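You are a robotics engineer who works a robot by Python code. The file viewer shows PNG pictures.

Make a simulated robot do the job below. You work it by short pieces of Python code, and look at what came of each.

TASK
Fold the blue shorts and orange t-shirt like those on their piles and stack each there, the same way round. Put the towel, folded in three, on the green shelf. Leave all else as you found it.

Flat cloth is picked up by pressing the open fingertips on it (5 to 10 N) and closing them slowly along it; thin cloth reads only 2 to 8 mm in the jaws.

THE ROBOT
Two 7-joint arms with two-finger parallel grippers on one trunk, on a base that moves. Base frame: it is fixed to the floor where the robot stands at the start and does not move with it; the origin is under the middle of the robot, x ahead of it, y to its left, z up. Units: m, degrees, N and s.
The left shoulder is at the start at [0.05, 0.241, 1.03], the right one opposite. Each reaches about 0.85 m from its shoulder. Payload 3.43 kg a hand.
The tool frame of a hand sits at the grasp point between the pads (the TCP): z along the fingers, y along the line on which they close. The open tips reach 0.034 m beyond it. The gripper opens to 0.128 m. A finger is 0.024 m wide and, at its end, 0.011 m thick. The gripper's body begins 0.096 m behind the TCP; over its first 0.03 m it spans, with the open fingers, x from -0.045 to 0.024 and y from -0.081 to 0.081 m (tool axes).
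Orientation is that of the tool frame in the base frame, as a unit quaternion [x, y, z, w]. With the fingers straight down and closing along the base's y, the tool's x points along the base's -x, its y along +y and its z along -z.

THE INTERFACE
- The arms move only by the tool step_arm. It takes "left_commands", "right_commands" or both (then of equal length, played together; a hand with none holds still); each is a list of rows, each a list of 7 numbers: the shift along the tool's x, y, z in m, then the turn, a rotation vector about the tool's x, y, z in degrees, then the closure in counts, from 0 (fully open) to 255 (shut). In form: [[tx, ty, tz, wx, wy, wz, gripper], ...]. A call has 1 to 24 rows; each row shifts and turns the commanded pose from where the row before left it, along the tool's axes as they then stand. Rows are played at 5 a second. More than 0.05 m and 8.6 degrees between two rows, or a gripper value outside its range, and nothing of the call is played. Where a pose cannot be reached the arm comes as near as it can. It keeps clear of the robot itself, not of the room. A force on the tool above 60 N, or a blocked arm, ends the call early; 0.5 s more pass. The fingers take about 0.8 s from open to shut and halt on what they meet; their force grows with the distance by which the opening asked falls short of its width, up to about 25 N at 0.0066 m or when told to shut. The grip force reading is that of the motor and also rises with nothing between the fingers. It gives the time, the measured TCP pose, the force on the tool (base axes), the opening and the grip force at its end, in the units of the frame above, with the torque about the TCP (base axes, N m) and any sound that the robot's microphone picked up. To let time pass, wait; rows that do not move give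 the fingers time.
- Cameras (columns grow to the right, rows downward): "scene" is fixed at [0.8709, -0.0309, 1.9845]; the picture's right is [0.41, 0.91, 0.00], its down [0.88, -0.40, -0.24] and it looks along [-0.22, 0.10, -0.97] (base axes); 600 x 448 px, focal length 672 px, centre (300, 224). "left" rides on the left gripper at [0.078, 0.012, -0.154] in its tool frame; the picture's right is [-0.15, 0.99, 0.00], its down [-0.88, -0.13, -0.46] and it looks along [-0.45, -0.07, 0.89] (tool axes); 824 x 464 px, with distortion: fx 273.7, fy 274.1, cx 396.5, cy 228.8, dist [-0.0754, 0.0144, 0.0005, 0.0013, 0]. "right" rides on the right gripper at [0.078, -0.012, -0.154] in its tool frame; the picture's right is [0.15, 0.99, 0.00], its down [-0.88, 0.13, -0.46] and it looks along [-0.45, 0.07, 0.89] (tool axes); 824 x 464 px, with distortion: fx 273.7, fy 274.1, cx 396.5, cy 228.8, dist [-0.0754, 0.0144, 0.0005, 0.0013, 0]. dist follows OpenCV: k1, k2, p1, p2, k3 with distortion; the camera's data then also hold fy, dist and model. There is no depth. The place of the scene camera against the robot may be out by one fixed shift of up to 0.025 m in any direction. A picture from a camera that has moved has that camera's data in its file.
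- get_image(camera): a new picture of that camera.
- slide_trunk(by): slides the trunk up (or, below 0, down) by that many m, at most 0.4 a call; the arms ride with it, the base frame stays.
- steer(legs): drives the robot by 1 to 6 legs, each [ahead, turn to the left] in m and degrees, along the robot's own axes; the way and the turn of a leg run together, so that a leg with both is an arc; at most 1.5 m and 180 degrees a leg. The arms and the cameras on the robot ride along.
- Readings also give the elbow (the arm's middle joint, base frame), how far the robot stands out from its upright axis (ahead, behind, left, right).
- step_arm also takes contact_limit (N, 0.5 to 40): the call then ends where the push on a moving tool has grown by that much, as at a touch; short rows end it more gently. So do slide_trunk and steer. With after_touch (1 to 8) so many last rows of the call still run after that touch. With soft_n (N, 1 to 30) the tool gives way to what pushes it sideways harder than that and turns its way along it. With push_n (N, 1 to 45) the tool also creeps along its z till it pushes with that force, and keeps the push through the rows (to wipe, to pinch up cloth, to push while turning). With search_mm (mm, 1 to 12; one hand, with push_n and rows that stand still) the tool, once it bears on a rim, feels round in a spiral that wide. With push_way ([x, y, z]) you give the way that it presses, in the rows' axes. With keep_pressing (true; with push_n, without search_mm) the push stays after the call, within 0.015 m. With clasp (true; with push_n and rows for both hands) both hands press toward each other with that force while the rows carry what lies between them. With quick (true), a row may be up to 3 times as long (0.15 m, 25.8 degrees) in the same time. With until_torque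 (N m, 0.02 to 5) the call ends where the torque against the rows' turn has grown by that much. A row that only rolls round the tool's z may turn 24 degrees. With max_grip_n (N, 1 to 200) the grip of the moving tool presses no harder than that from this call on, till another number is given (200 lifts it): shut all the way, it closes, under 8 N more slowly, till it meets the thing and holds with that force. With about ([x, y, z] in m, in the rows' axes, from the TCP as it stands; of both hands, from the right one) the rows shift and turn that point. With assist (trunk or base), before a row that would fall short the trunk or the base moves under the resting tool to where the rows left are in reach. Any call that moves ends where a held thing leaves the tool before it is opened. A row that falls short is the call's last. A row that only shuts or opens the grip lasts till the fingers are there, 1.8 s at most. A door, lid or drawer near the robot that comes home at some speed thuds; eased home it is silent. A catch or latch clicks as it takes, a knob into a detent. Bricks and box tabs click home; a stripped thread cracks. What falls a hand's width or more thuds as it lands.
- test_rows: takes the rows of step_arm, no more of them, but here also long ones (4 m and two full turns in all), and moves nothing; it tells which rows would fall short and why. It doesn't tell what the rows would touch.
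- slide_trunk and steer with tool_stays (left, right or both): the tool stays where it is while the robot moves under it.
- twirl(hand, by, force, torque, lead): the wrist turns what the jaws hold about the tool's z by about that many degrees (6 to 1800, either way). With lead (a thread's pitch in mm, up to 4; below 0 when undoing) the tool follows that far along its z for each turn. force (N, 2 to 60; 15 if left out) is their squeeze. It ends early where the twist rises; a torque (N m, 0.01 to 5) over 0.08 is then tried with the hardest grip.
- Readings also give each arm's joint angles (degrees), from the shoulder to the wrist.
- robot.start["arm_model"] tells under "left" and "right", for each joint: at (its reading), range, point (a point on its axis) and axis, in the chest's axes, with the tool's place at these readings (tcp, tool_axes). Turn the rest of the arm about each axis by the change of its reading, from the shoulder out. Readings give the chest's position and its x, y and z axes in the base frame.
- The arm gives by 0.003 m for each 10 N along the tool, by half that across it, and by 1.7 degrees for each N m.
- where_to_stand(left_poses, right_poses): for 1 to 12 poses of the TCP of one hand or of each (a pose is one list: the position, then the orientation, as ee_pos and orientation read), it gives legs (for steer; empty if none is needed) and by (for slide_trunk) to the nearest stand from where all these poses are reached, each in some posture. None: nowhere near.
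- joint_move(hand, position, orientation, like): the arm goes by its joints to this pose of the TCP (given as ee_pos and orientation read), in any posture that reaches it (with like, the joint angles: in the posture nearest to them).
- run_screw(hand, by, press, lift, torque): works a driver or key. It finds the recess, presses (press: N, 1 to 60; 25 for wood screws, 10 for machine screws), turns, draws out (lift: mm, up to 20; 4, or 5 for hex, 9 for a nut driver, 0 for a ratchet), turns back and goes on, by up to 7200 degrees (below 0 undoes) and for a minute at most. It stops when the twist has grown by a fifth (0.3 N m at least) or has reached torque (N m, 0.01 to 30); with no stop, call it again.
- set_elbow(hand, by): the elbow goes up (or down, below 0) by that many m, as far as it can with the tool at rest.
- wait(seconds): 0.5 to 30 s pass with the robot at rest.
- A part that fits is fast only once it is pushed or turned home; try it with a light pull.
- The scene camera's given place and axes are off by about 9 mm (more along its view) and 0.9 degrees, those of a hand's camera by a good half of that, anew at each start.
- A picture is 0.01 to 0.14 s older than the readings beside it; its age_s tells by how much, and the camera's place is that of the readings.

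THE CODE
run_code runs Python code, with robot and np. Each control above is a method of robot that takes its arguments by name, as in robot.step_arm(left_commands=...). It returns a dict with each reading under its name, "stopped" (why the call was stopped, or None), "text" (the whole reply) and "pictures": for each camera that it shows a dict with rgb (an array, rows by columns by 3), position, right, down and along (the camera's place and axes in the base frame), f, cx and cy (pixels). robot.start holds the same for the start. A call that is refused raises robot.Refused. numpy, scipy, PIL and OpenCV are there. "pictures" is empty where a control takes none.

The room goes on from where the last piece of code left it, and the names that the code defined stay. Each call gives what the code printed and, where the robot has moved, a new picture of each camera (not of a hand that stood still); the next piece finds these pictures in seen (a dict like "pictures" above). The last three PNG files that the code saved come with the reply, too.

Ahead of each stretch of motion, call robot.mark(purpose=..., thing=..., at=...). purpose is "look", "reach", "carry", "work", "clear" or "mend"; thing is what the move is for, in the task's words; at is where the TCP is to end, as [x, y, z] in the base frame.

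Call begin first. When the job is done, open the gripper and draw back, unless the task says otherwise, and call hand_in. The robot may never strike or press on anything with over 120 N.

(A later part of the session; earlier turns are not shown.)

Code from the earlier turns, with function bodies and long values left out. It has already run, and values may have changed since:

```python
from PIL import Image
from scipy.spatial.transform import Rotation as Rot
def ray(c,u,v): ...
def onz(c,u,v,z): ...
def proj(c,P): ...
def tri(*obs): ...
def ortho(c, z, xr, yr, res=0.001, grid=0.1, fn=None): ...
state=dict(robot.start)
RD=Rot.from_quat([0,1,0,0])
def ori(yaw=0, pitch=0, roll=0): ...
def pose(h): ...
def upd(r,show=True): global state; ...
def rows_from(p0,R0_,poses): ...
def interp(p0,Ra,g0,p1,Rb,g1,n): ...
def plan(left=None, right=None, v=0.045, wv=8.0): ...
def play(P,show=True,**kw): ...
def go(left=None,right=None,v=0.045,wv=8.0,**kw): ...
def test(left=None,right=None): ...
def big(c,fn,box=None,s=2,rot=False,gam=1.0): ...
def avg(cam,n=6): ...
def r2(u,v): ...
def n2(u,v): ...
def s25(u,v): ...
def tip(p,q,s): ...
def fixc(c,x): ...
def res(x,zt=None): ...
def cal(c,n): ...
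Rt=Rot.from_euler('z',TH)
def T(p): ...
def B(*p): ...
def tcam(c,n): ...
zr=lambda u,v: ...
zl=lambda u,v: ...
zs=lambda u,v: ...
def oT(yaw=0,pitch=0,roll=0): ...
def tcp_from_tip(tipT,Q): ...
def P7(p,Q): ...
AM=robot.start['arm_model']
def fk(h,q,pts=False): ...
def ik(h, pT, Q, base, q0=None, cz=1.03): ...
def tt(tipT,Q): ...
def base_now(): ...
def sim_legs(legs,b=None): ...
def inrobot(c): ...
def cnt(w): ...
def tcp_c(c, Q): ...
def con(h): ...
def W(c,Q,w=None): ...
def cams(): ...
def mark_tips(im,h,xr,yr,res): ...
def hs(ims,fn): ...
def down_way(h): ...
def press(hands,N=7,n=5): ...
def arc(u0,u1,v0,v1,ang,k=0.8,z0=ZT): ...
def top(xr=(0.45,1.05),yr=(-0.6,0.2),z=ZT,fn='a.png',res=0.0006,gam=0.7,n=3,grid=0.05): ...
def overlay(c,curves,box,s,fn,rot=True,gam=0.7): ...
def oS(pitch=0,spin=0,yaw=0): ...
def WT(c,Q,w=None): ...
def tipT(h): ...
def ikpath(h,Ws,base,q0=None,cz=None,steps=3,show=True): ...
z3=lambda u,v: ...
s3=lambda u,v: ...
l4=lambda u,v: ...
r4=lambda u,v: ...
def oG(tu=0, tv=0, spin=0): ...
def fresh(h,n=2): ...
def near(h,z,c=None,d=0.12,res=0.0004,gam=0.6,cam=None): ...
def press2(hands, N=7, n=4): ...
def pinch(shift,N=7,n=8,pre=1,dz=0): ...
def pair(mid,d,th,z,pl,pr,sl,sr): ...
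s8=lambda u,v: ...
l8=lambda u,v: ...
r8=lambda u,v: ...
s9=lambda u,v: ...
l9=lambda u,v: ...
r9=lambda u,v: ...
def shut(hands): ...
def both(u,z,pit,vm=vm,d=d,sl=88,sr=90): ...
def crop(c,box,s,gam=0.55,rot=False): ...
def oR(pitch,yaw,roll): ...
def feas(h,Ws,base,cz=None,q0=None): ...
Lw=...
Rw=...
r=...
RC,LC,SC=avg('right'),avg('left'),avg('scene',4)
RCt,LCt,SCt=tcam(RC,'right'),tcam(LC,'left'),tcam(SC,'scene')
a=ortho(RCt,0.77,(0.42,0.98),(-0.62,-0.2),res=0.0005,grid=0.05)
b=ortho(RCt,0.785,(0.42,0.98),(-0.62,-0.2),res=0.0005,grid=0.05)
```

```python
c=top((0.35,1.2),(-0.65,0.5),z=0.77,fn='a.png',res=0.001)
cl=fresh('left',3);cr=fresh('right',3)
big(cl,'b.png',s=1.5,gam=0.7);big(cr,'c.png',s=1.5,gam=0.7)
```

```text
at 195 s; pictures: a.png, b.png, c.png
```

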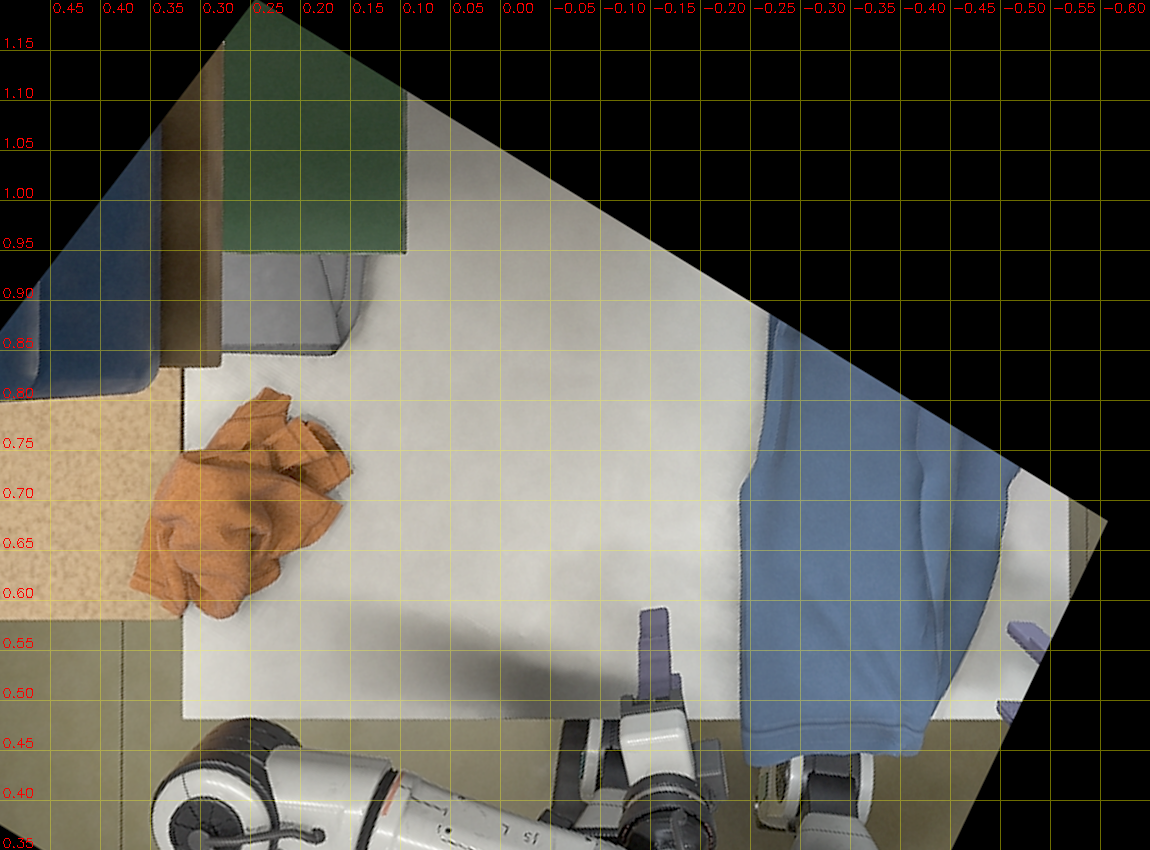

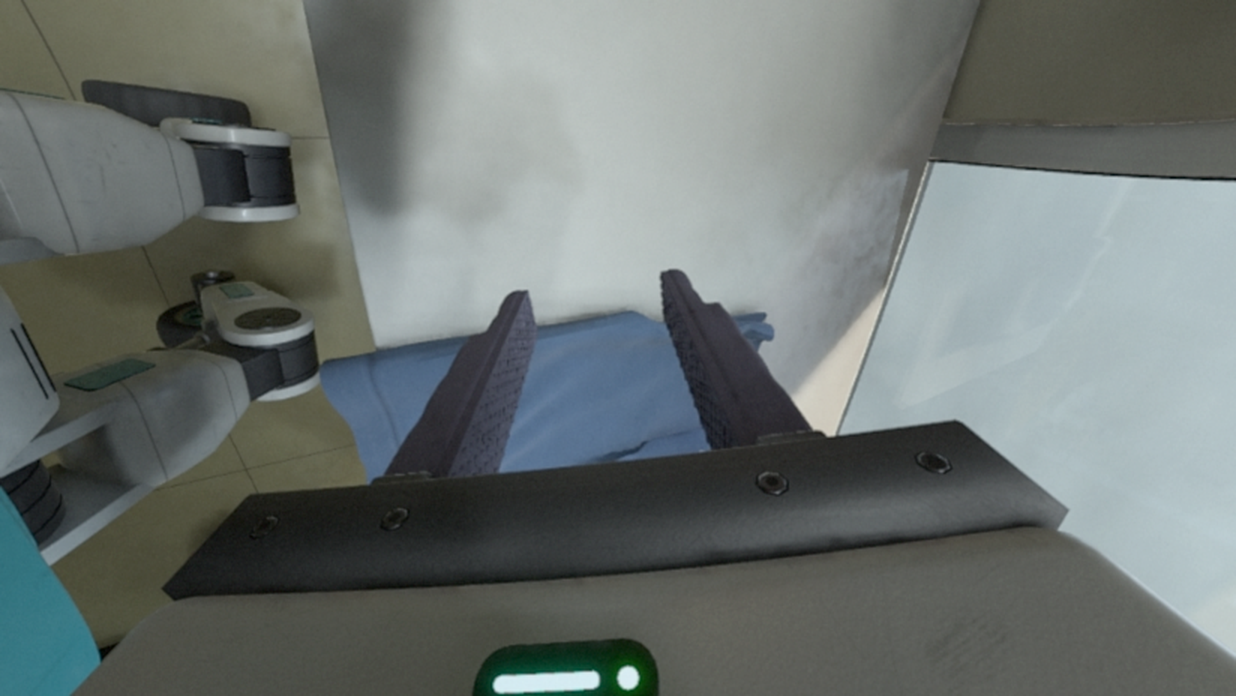

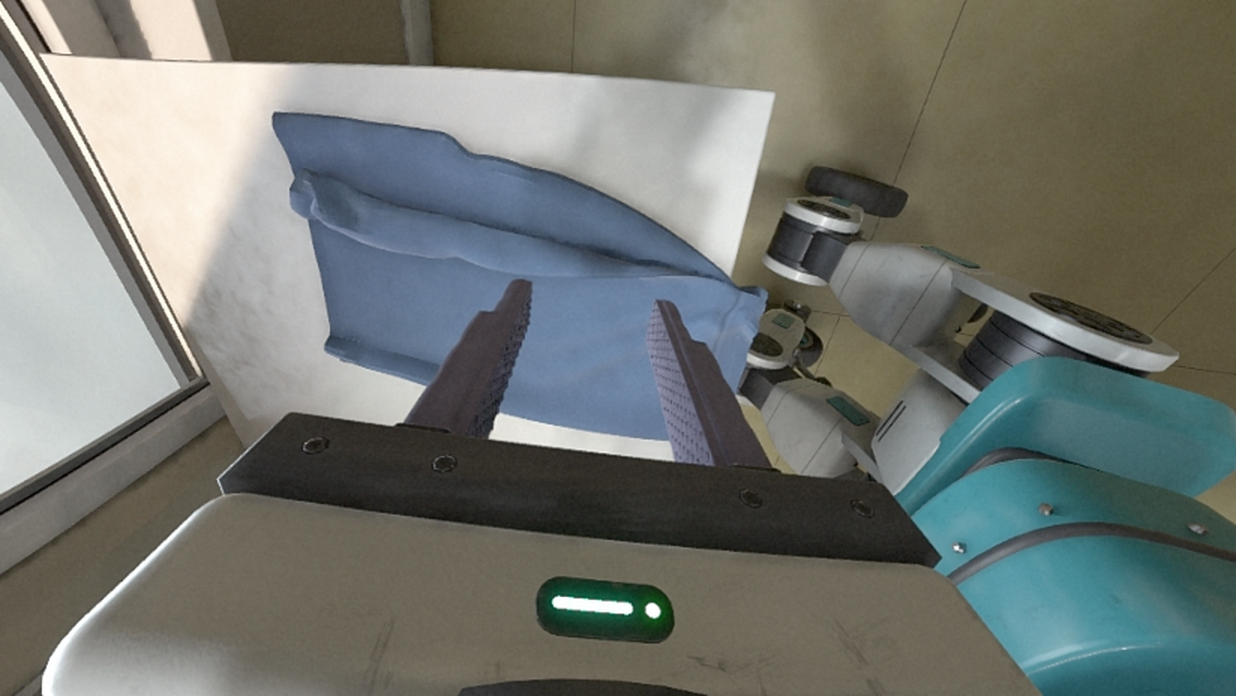

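```python
cr=fresh('right',6)
big(cr,'a.png',box=(160,50,540,320),s=3.5,gam=0.7)
im=ortho(cr,0.775,(0.40,0.95),(-0.6,-0.2),res=0.0006,grid=0.05);Image.fromarray((255*(im/255.)**0.7).astype(np.uint8)).save('b.png')
```

```text
at 195 s; pictures: a.png, b.png
```

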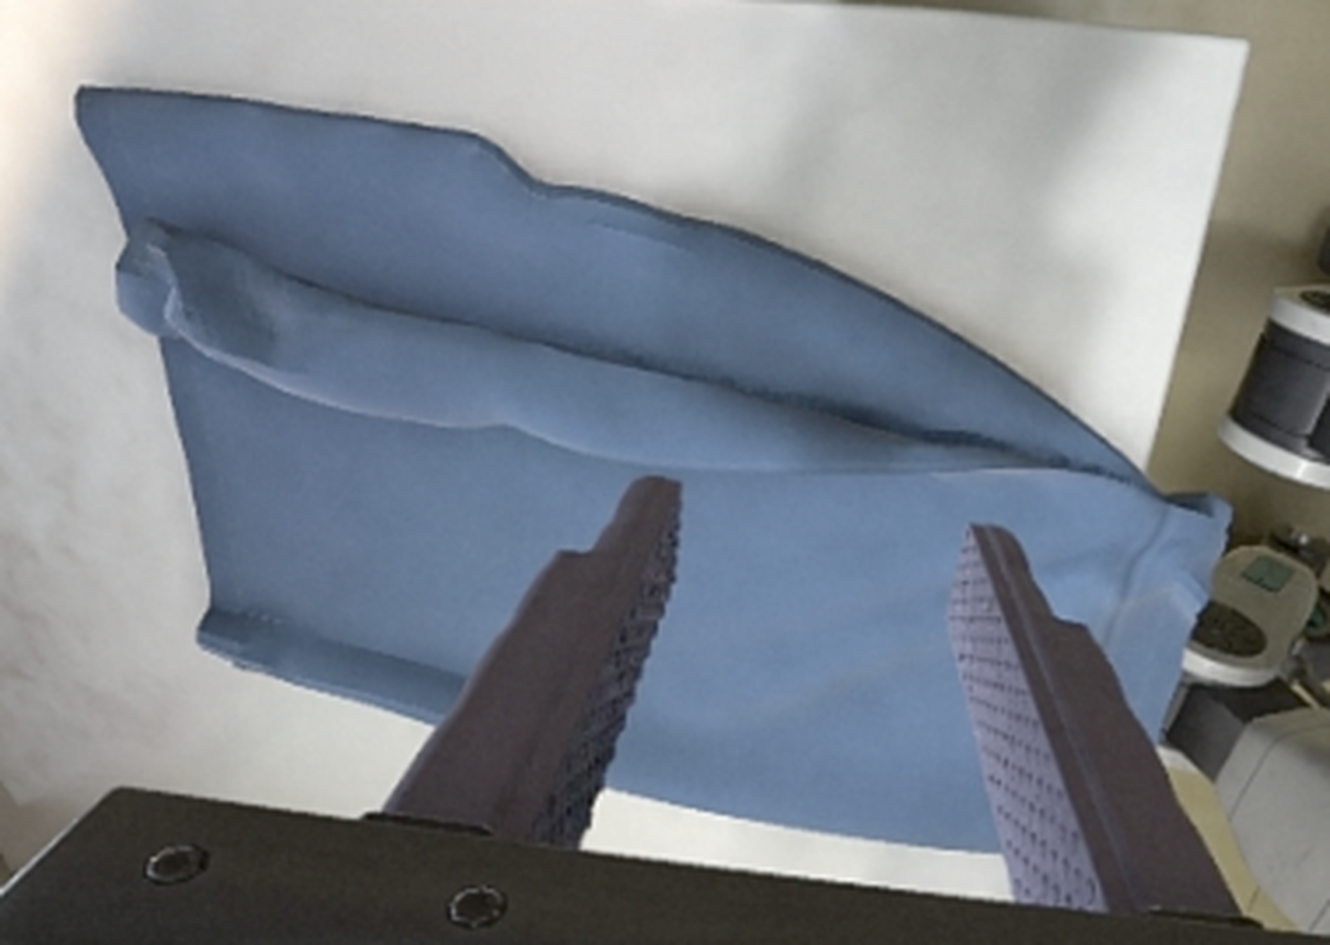

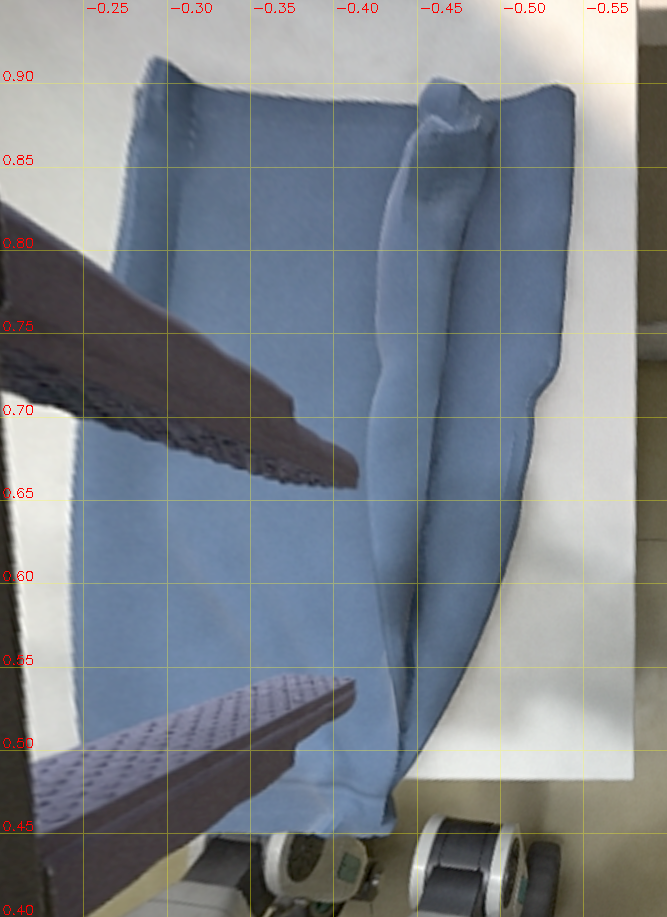

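```python
Qp=oG(0,-18,90)
Rw=[W([0.765,-0.385,0.83],Qp,0.128),W([0.772,-0.392,0.780],Qp,0.128)]
Rs=[W([0.772,-0.40,0.770],Qp),W([0.772,-0.54,0.770],Qp)]
r=test(None,Rw+Rs)
ikpath('right',Rw+Rs,base_now())
```

```text
every row is in reach
right [ 0.765 -0.386  0.866] [ 87.  -0. -93.  50.  76. -98. -47.] 0.0 0.0 [ 0.53 -0.5   1.11] [ 0.76 -0.31  1.09]
right [ 0.772 -0.393  0.816] [ 83.  -2. -95.  44.  75. -93. -50.] 0.0 0.0 [ 0.53 -0.49  1.09] [ 0.77 -0.32  1.04]
right [ 0.772 -0.401  0.806] [ 82.  -1. -96.  44.  74. -92. -50.] 0.0 0.0 [ 0.53 -0.5   1.08] [ 0.77 -0.33  1.03]
right [ 0.772 -0.541  0.806] [ 83.  18. -96.  56.  74. -88. -58.] 0.0 0.0 [ 0.51 -0.6   1.09] [ 0.77 -0.47  1.03]
at 195 s; pictures: scene
```

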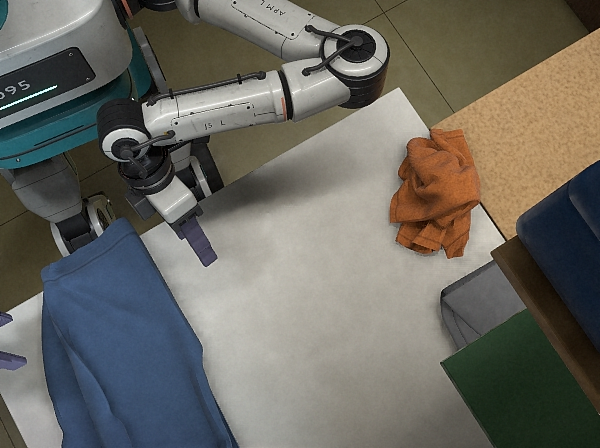

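```python
robot.mark(purpose='mend',thing='blue shorts: rolled leg edge',at=list(map(float,B(0.772,-0.54,0.80))))
r=go(None,Rw+[W([0.772,-0.398,0.7695],Qp)],v=[0.045,0.03,0.006])
print(con('right'))
c0=fresh('right',2)
r=go(None,[W([0.772,-0.455,0.7695],Qp)],v=0.012)
print(con('right'))
c1=fresh('right',2)
big(c0,'a.png',box=(150,50,650,330),s=2.4,gam=0.7);big(c1,'b.png',box=(150,50,650,330),s=2.4,gam=0.7)
```

```text
t 197.3 stopped None
  left [0.6015, -0.0871, 0.9611] [0.582, 0.783, 0.153, 0.158] F [-0.7, 0.0, -1.4] w 0.0605 gf 0.0
  right [0.8154, -0.3026, 0.8064] [0.739, -0.656, 0.118, 0.103] F [0.3, 1.7, -0.2] w 0.1278 gf 0.1
[ 0.7723 -0.3994  0.7704]
t 198.8 stopped None
  left [0.6015, -0.0868, 0.961] [0.582, 0.783, 0.153, 0.158] F [0.2, 0.2, -1.7] w 0.0605 gf 0.1
  right [0.8217, -0.3569, 0.8057] [0.739, -0.656, 0.117, 0.103] F [-0.8, 0.7, 0.5] w 0.1278 gf 0.0
[ 0.7718 -0.454   0.7697]
at 199 s; pictures: scene, right, a.png, b.png
```

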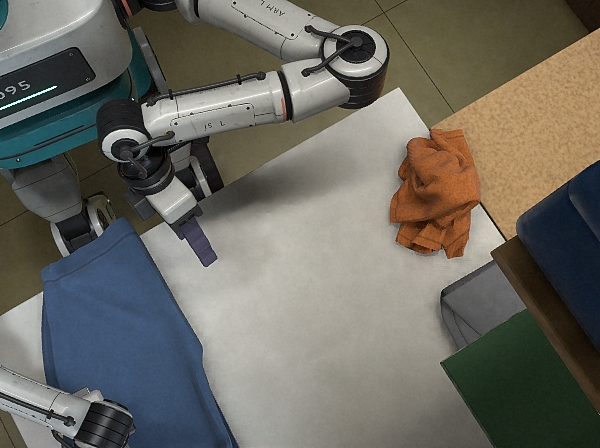

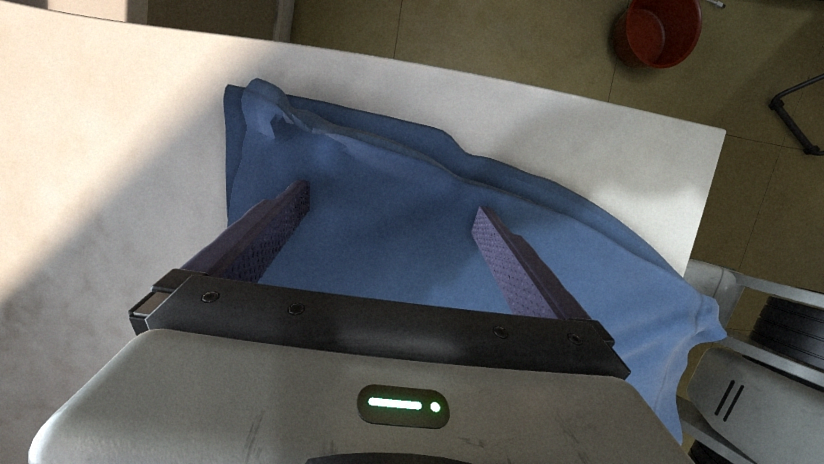

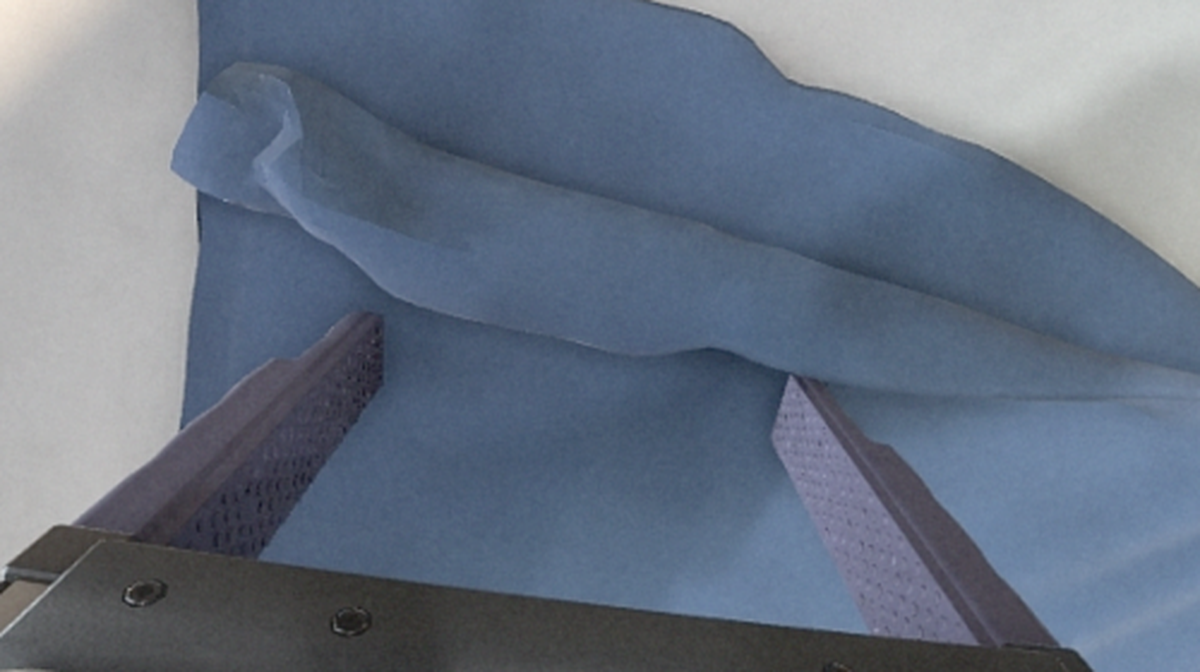

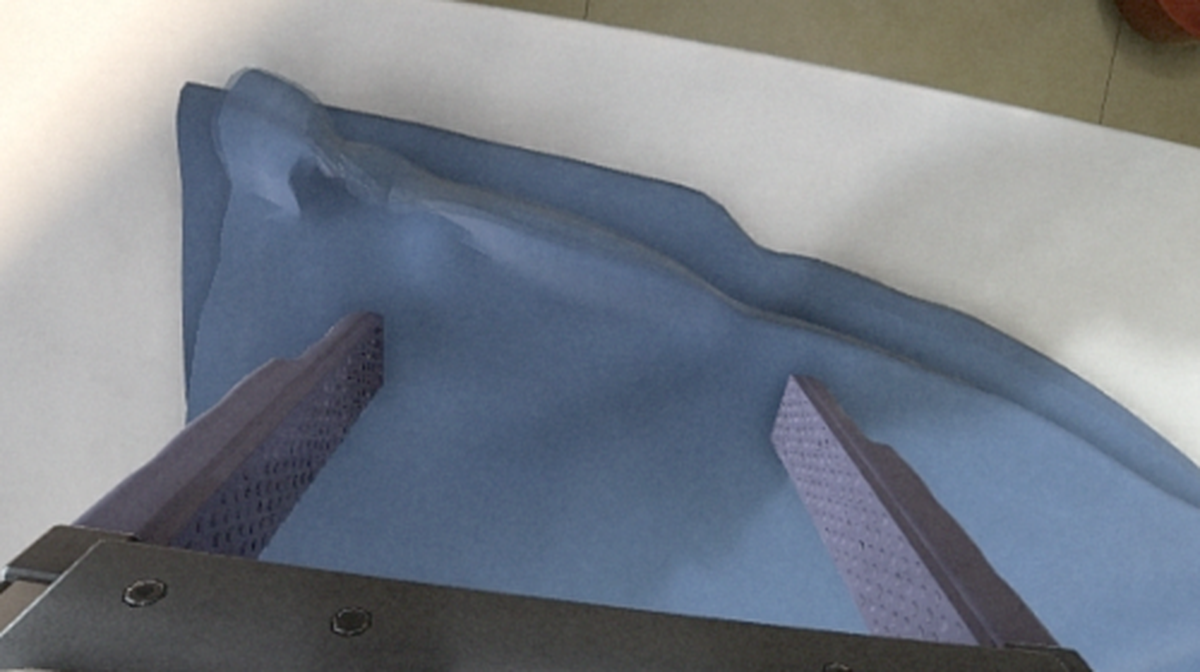

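```python
r=go(None,[W([0.790,-0.475,0.7695],Qp),W([0.80,-0.505,0.7690],Qp)],v=0.012)
print(con('right'))
c1=fresh('right',3)
big(c1,'a.png',box=(150,50,650,330),s=2.4,gam=0.7)
im=ortho(c1,0.77,(0.45,0.95),(-0.6,-0.3),res=0.0006,grid=0.05);Image.fromarray((255*(im/255.)**0.7).astype(np.uint8)).save('b.png')
```

```text
t 200.6 stopped None
  left [0.6015, -0.087, 0.9611] [0.582, 0.783, 0.153, 0.158] F [0.3, 0.1, -1.7] w 0.0605 gf 0.0
  right [0.8568, -0.4045, 0.8051] [0.741, -0.653, 0.117, 0.103] F [-1.1, 1.8, 0.1] w 0.1278 gf 0.1
[ 0.8008 -0.5055  0.7691]
at 201 s; pictures: scene, right, a.png, b.png
```

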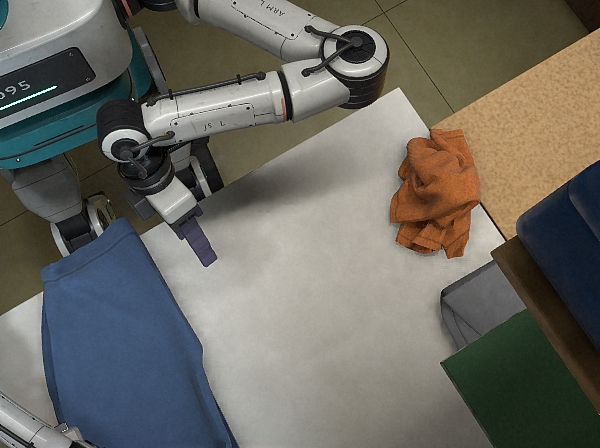

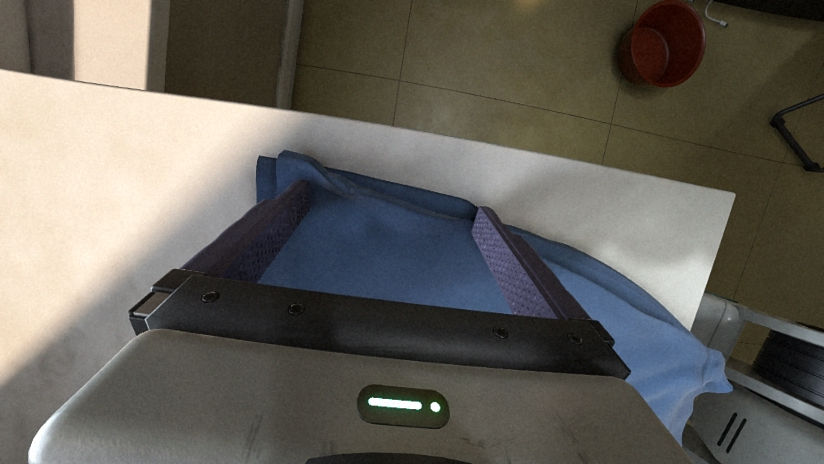

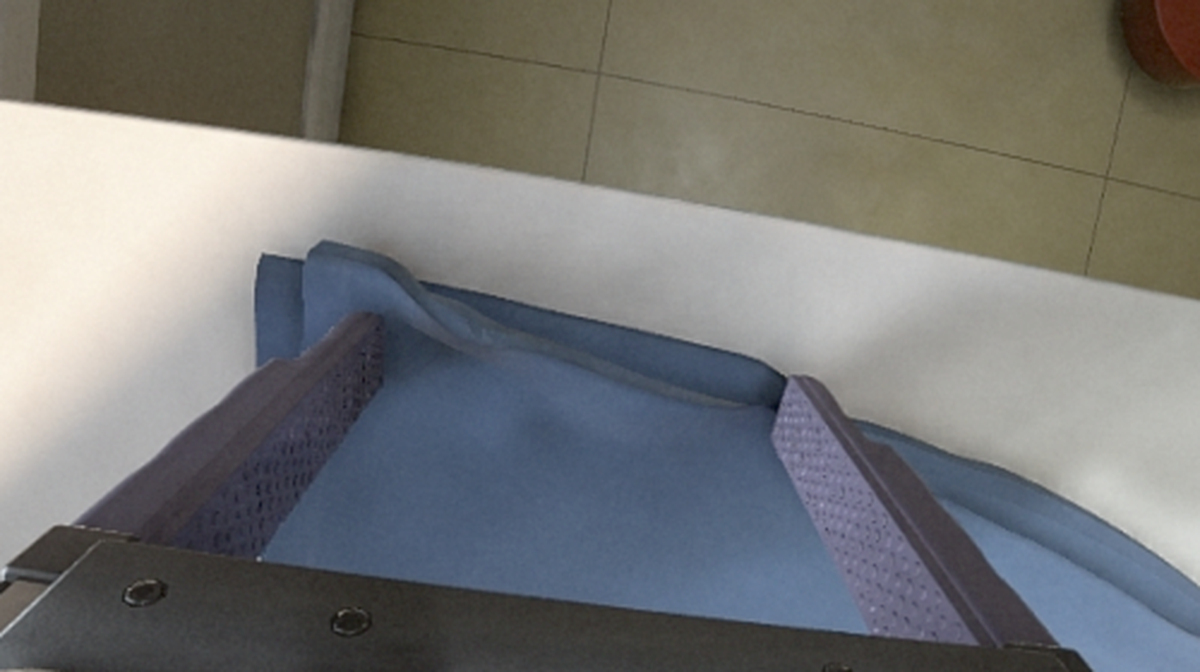

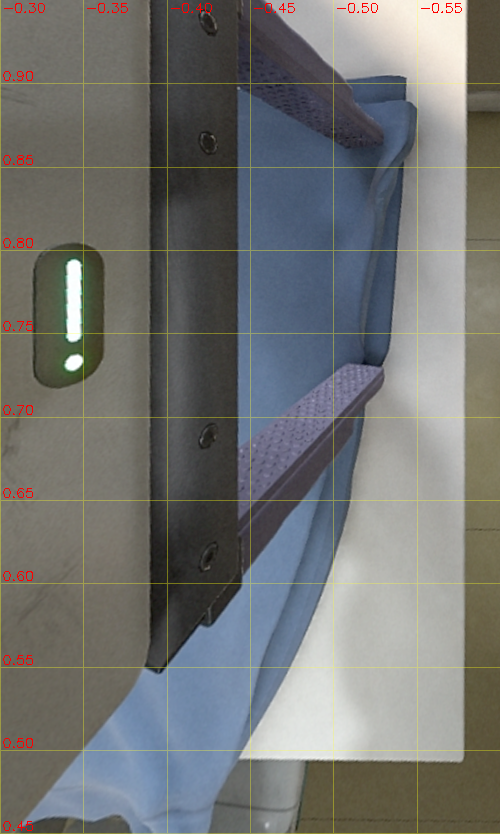

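```python
def oF(pitch,lean,spin): return Rt*Rot.from_euler('y',-pitch,degrees=True)*Rot.from_euler('x',lean,degrees=True)*Rot.from_euler('z',spin,degrees=True)*RD
print(AM['left']['range'],AM['right']['range'])
print(state['left_joint angles'],state['right_joint angles'],state['chest position'])
vL,vR=-0.262,-0.400
def pair(u,z,p,w=None,ll=-15,lr=12,vl=None,vr=None):
    return WT([u,vL if vl is None else vl,z],oF(p,ll,-90),w),WT([u,vR if vr is None else vr,z],oF(p,lr,90),w)
b0=tuple(sim_legs([[-0.21,0]]));b1=tuple(sim_legs([[0.05,0]]));print(b0,b1)
P0=[pair(0.42,0.86,50),pair(0.43,0.785,65),pair(0.475,0.762,65),pair(0.43,0.85,55),pair(0.42,1.0,20),pair(0.53,1.0,5)]
P1=[pair(0.53,1.0,5),pair(0.62,0.93,-15),pair(0.69,0.79,-35)]
for i,h in enumerate(('left','right')):
    q=ikpath(h,[p[i] for p in P0],b0)
    ikpath(h,[p[i] for p in P1],b1,q0=q)
```

```text
[[-66.0, 170.0], [-23.0, 147.0], [-147.0, 147.0], [2.0, 144.0], [-164.0, 164.0], [-115.0, 115.0], [-172.0, 172.0]] [[-66.0, 170.0], [-23.0, 147.0], [-147.0, 147.0], [2.0, 144.0], [-164.0, 164.0], [-115.0, 115.0], [-172.0, 172.0]]
[96.2, 37.1, -84.8, 136.8, 75.4, -99.6, 24.2] [81.5, 5.9, -94.2, 36.4, 72.7, -87.7, -64.6] [0.2268, -0.2138, 1.1282]
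(np.float64(-0.006), np.float64(-0.216), np.float64(-6.9)) (np.float64(0.252), np.float64(-0.247), np.float64(-6.9))
left [ 0.395 -0.253  0.881] [  86.   17. -110.  134.   23.  -96.   33.] 0.0 0.0 [0.38 0.05 1.1 ] [ 0.22 -0.19  1.03]
left [ 0.4   -0.253  0.799] [  74.    8. -130.  121.   -4. -102.   41.] 0.0 0.0 [0.37 0.01 1.03] [ 0.19 -0.19  0.9 ]
left [ 0.445 -0.253  0.776] [  75.   10. -131.  113.   -5.  -92.   43.] 0.0 0.0 [0.37 0.02 1.04] [ 0.24 -0.19  0.87]
left [ 0.403 -0.253  0.869] [  85.   15. -117.  132.   16.  -97.   36.] 0.0 0.0 [0.38 0.04 1.09] [ 0.22 -0.19  1.  ]
left [ 0.409 -0.253  1.031] [100.  26. -77. 117.  84. -89.   6.] 0.0 0.0 [0.37 0.1  1.18] [ 0.33 -0.19  1.25]
left [ 0.527 -0.253  1.033] [ 97.  19. -75.  78.  94. -92. -23.] 0.0 0.0 [0.38 0.06 1.17] [ 0.51 -0.19  1.26]
left [ 0.527 -0.253  1.033] [103.  28. -71. 132. 105. -89.  24.] 0.0 0.0 [0.62 0.08 1.2 ] [ 0.51 -0.19  1.26]
left [ 0.628 -0.253  0.962] [ 87.  31. -76. 105. 107. -89.  -5.] 0.0 0.0 [0.62 0.09 1.12] [ 0.69 -0.19  1.18]
left [ 0.709 -0.253  0.817] [ 73.  16. -82.  58. 110. -95. -37.] 0.0 0.0 [0.63 0.02 1.04] [ 0.84 -0.19  1.  ]
right [ 0.395 -0.407  0.881] [ 73.  61. -99. 141.  17. -61.  -4.] 14.8 0.7 [ 0.14 -0.74  1.08] [ 0.23 -0.46  1.03]
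right [ 0.4   -0.407  0.799] [  50.   58. -104.  131.  -32.  -60.   13.] 0.0 0.0 [ 0.12 -0.73  1.01] [ 0.19 -0.46  0.9 ]
right [ 0.445 -0.407  0.776] [  51.   53. -102.  121.  -30.  -54.   15.] 0.0 0.0 [ 0.14 -0.71  1.  ] [ 0.24 -0.46  0.87]
right [ 0.403 -0.407  0.869] [ 66.  61. -99. 141.   3. -62.   0.] 5.4 0.2 [ 0.13 -0.74  1.06] [ 0.22 -0.46  1.  ]
right [ 0.409 -0.407  1.031] [108.  51. -87. 121.  97. -79. -28.] 0.0 0.0 [ 0.18 -0.71  1.19] [ 0.33 -0.46  1.25]
right [ 0.527 -0.407  1.033] [105.  29. -89.  74. 106. -90. -51.] 0.0 0.0 [ 0.27 -0.63  1.2 ] [ 0.51 -0.46  1.26]
right [ 0.527 -0.407  1.033] [114.  52. -83. 135. 117. -84. -12.] 0.0 0.0 [ 0.43 -0.74  1.22] [ 0.51 -0.46  1.26]
right [ 0.629 -0.407  0.962] [100.  37. -92. 100. 117. -90. -32.] 0.0 0.0 [ 0.51 -0.69  1.17] [ 0.69 -0.46  1.19]
right [ 0.709 -0.407  0.817] [  81.   10.  -99.   43.  118. -102.  -61.] 0.0 0.0 [ 0.57 -0.57  1.08] [ 0.84 -0.46  1.01]
at 201 s; pictures: none, as the robot has not moved
```

```python
d0=0.225
du,dv=d0*np.cos(np.radians(6.9)),-d0*np.sin(np.radians(6.9))
l,r_=pair(0.415+du,0.825,60,0.06,vl=vL+dv,vr=vR+dv)
pl,Ql=pose('left')
Lw=[(pl,Ql,None),(pl,Ql,None),l];Rw=[W([0.803,-0.545,0.7685],Qp),W([0.79,-0.555,0.82],oG(8,-10,90)),r_]
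r=test(Lw,Rw)
if 'every row is in reach' in r['text']:
    r=go(None,Rw[:1],v=0.014,show=False)
    robot.mark(purpose='reach',thing='blue shorts: waistband',at=list(map(float,B(0.445,-0.33,0.776))))
    r=go(Lw[1:],Rw[1:])
    r=upd(robot.steer(legs=[[-d0,0]]))
    print(base_now(),tipT('left'),tipT('right'))
    top((0.35,1.0),(-0.62,-0.1),z=0.77,fn='a.png',res=0.0007)
    cl=fresh('left',3);cr=fresh('right',3)
    big(cl,'b.png',s=1.5,gam=0.7);big(cr,'c.png',s=1.5,gam=0.7)
```

```text
every row is in reach
t 204.2 stopped None
  left [0.6394, -0.2036, 0.8419] [0.617, 0.604, 0.294, 0.411] F [0.6, 0.0, -2.5] w 0.0605 gf 0.2
  right [0.6594, -0.3542, 0.8415] [0.679, -0.533, 0.262, -0.431] F [-3.9, -2.7, -1.4] w 0.0598 gf 0.1
t 206.1 stopped None
  left [0.4141, -0.2043, 0.8417] [0.618, 0.602, 0.294, 0.412] F [-0.4, -2.2, -2.3] w 0.0605 gf 0.2
  right [0.4343, -0.3553, 0.8417] [0.679, -0.534, 0.262, -0.43] F [-2.3, -2.9, 0.8] w 0.0598 gf 0.1
(np.float64(-0.028), np.float64(-0.212), -7.3) [ 0.4143 -0.2623  0.8251] [ 0.4163 -0.399   0.8249]
at 206 s; pictures: scene, right, left, a.png, b.png, c.png
```

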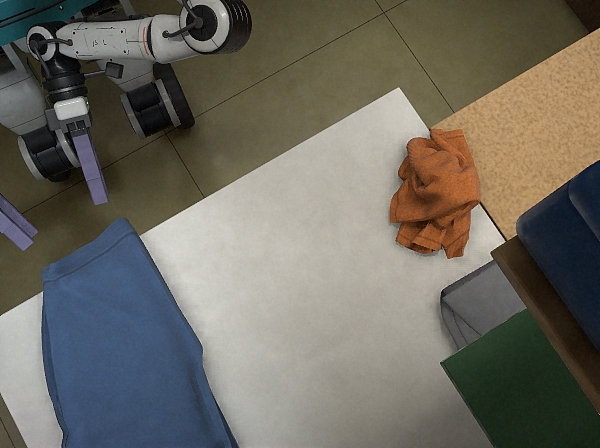

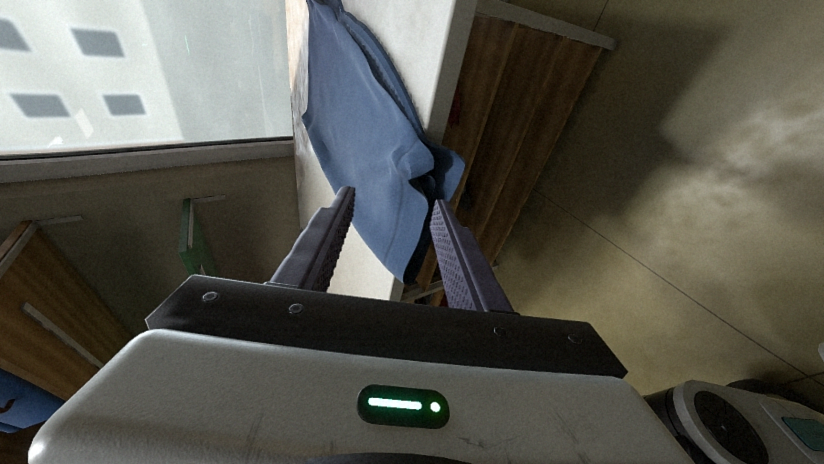

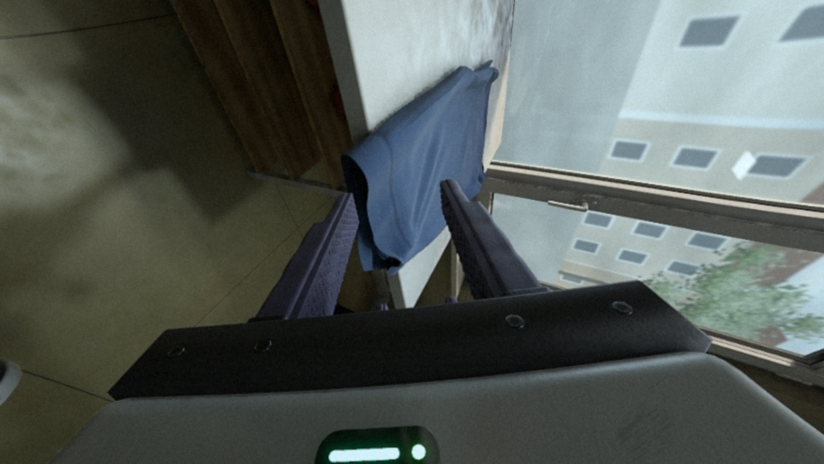

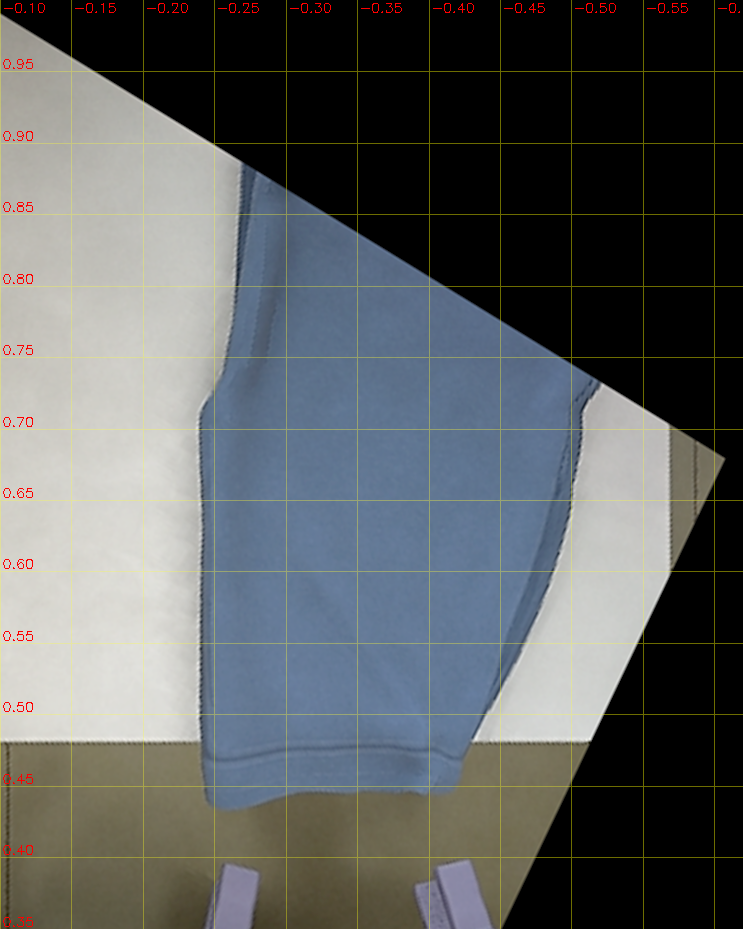

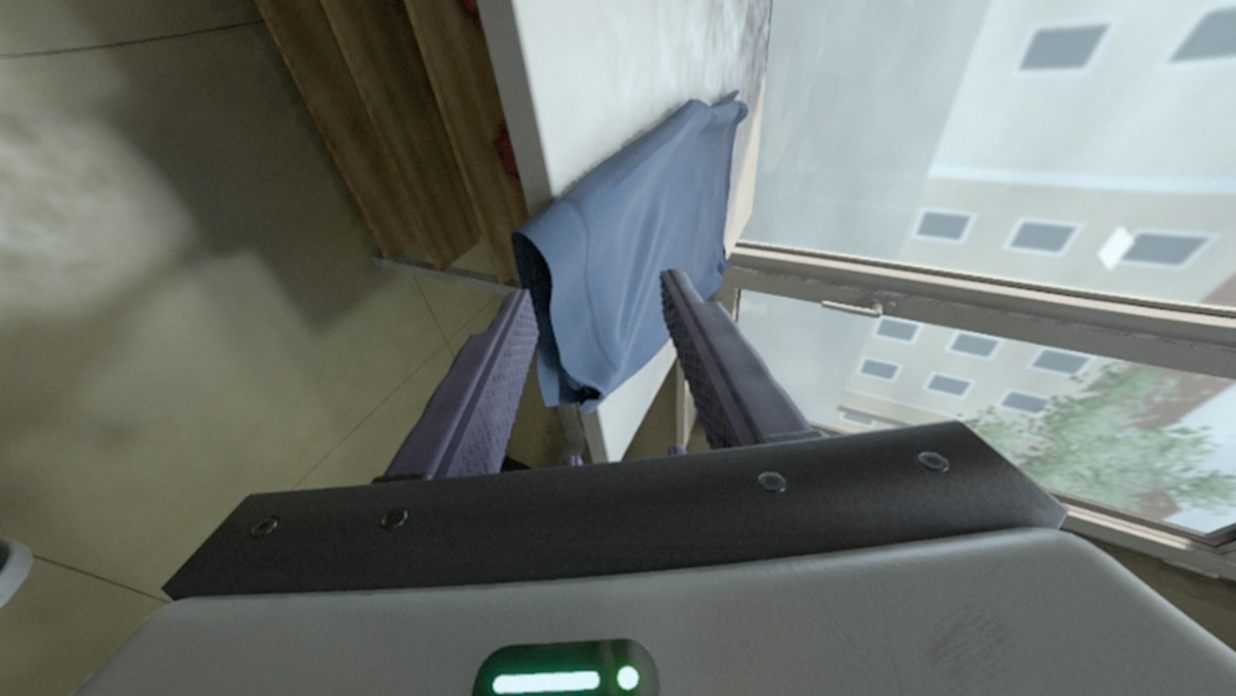

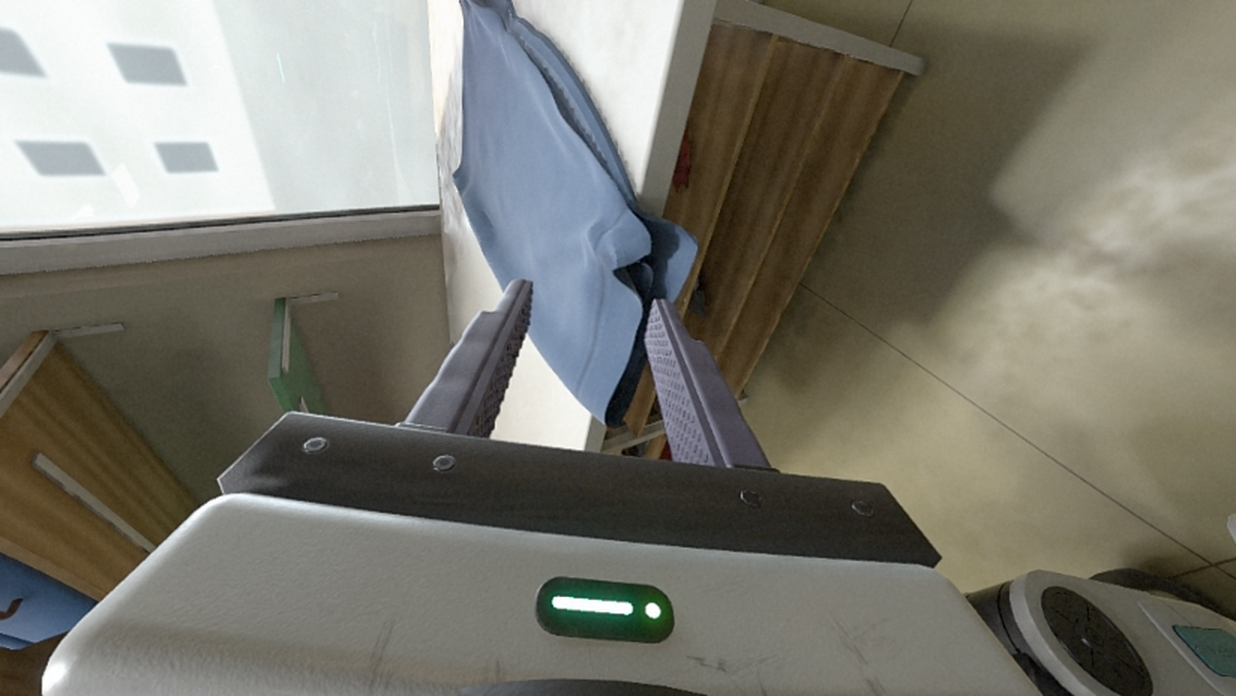

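```python
def tr(a,b,s=1.5): return tri([(cl,np.array(a)/s),(cr,np.array(b)/s)])
try:
    print(tr((545,405),(697,243)));print(tr((514,235),(615,427)));print(tr((590,410),(650,240)))
except Exception as e: print(e)
big(cl,'a.png',box=(310,110,460,300),s=5,gam=0.6);big(cr,'b.png',box=(350,110,500,300),s=5,gam=0.6)
hs([np.array(Image.open('a.png')),np.array(Image.open('b.png'))],'a.png')
```

```text
not enough values to unpack (expected 3, got 2)
at 206 s; pictures: b.png, a.png
```

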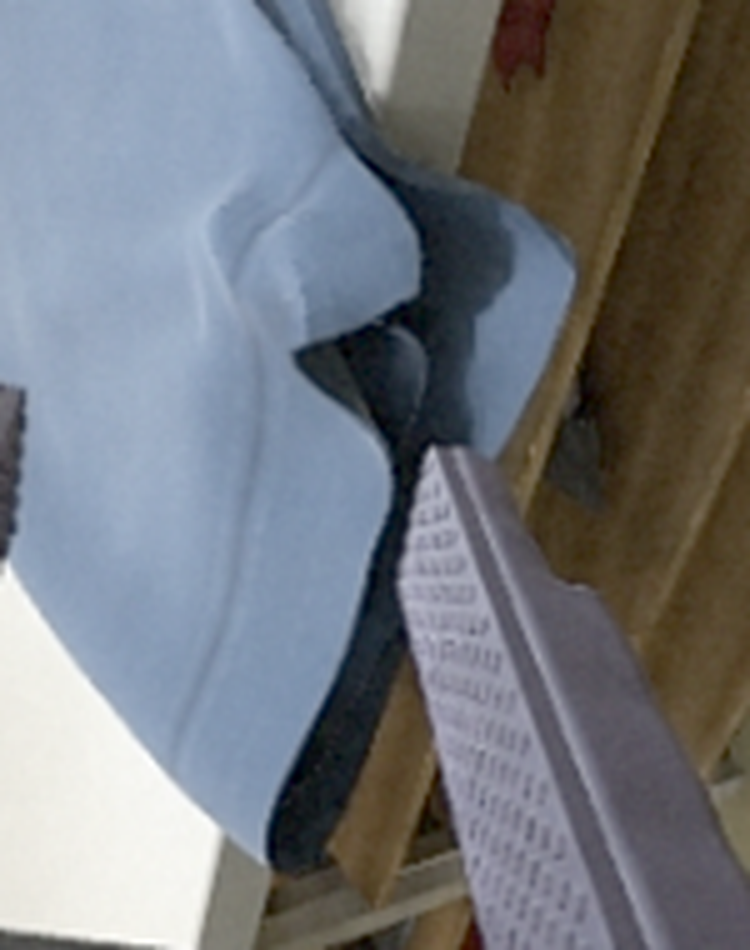

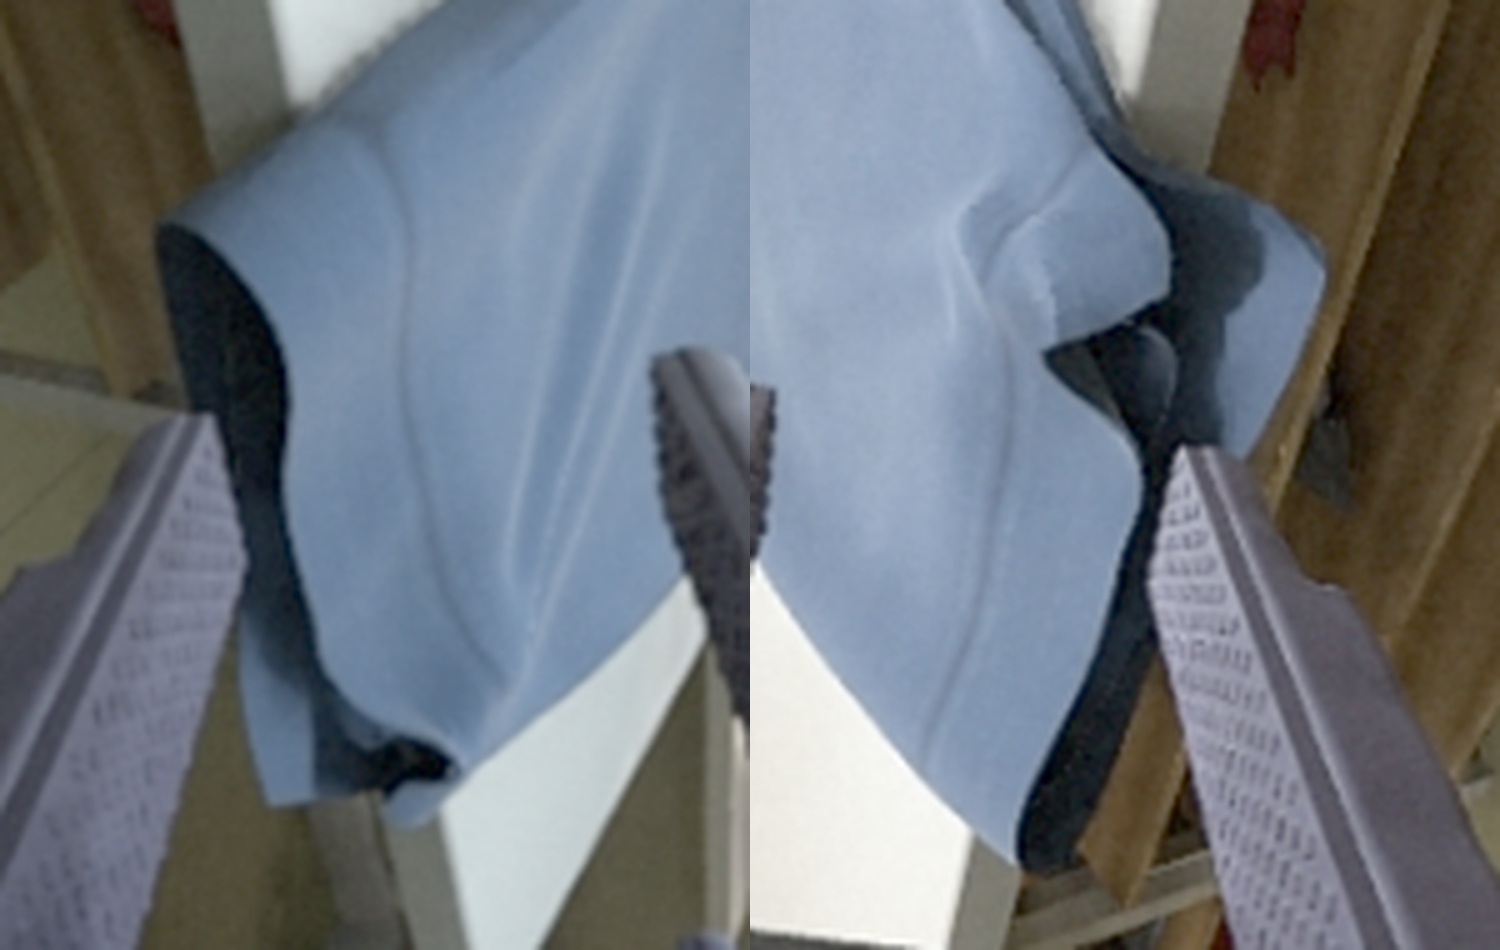

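```python
def tr(a,b): return tri((cl,310+a[0]/5,110+a[1]/5),(cr,350+b[0]/5,110+b[1]/5))
print(tr((272,805),(575,265)));print(tr((160,228),(290,870)));print(tr((395,822),(420,290)));print(tr((458,768),(296,352)))
```

```text
(array([ 0.4436, -0.416 ,  0.7303]), [0.001, 0.001])
(array([ 0.4449, -0.2453,  0.7548]), [0.0026, 0.0026])
(array([ 0.448 , -0.412 ,  0.7648]), [0.0024, 0.0024])
(array([ 0.4585, -0.395 ,  0.7809]), [0.0014, 0.0014])
at 206 s; pictures: none, as the robot has not moved
```

```python
vL,vR=-0.263,-0.401
P=[pair(0.428,0.768,65,0.085),pair(0.471,0.756,65,0.085)]
r=test([p[0] for p in P],[p[1] for p in P])
if 'every row is in reach' in r['text']:
    r=go([p[0] for p in P],[p[1] for p in P],v=[0.03,0.015])
    cl=fresh('left',2);cr=fresh('right',2)
    big(cl,'a.png',box=(280,60,560,320),s=2.6,gam=0.6);big(cr,'b.png',box=(260,60,540,320),s=2.6,gam=0.6)
    hs([np.array(Image.open('a.png')),np.array(Image.open('b.png'))],'a.png')
```

```text
every row is in reach
t 208.1 stopped None
  left [0.4687, -0.198, 0.7695] [0.605, 0.582, 0.326, 0.435] F [-1.0, -0.5, -1.0] w 0.0847 gf 0.1
  right [0.4873, -0.351, 0.7699] [0.666, -0.513, 0.289, -0.458] F [-1.2, -2.4, -0.5] w 0.085 gf 0.2
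at 208 s; pictures: scene, right, left, b.png, a.png
```

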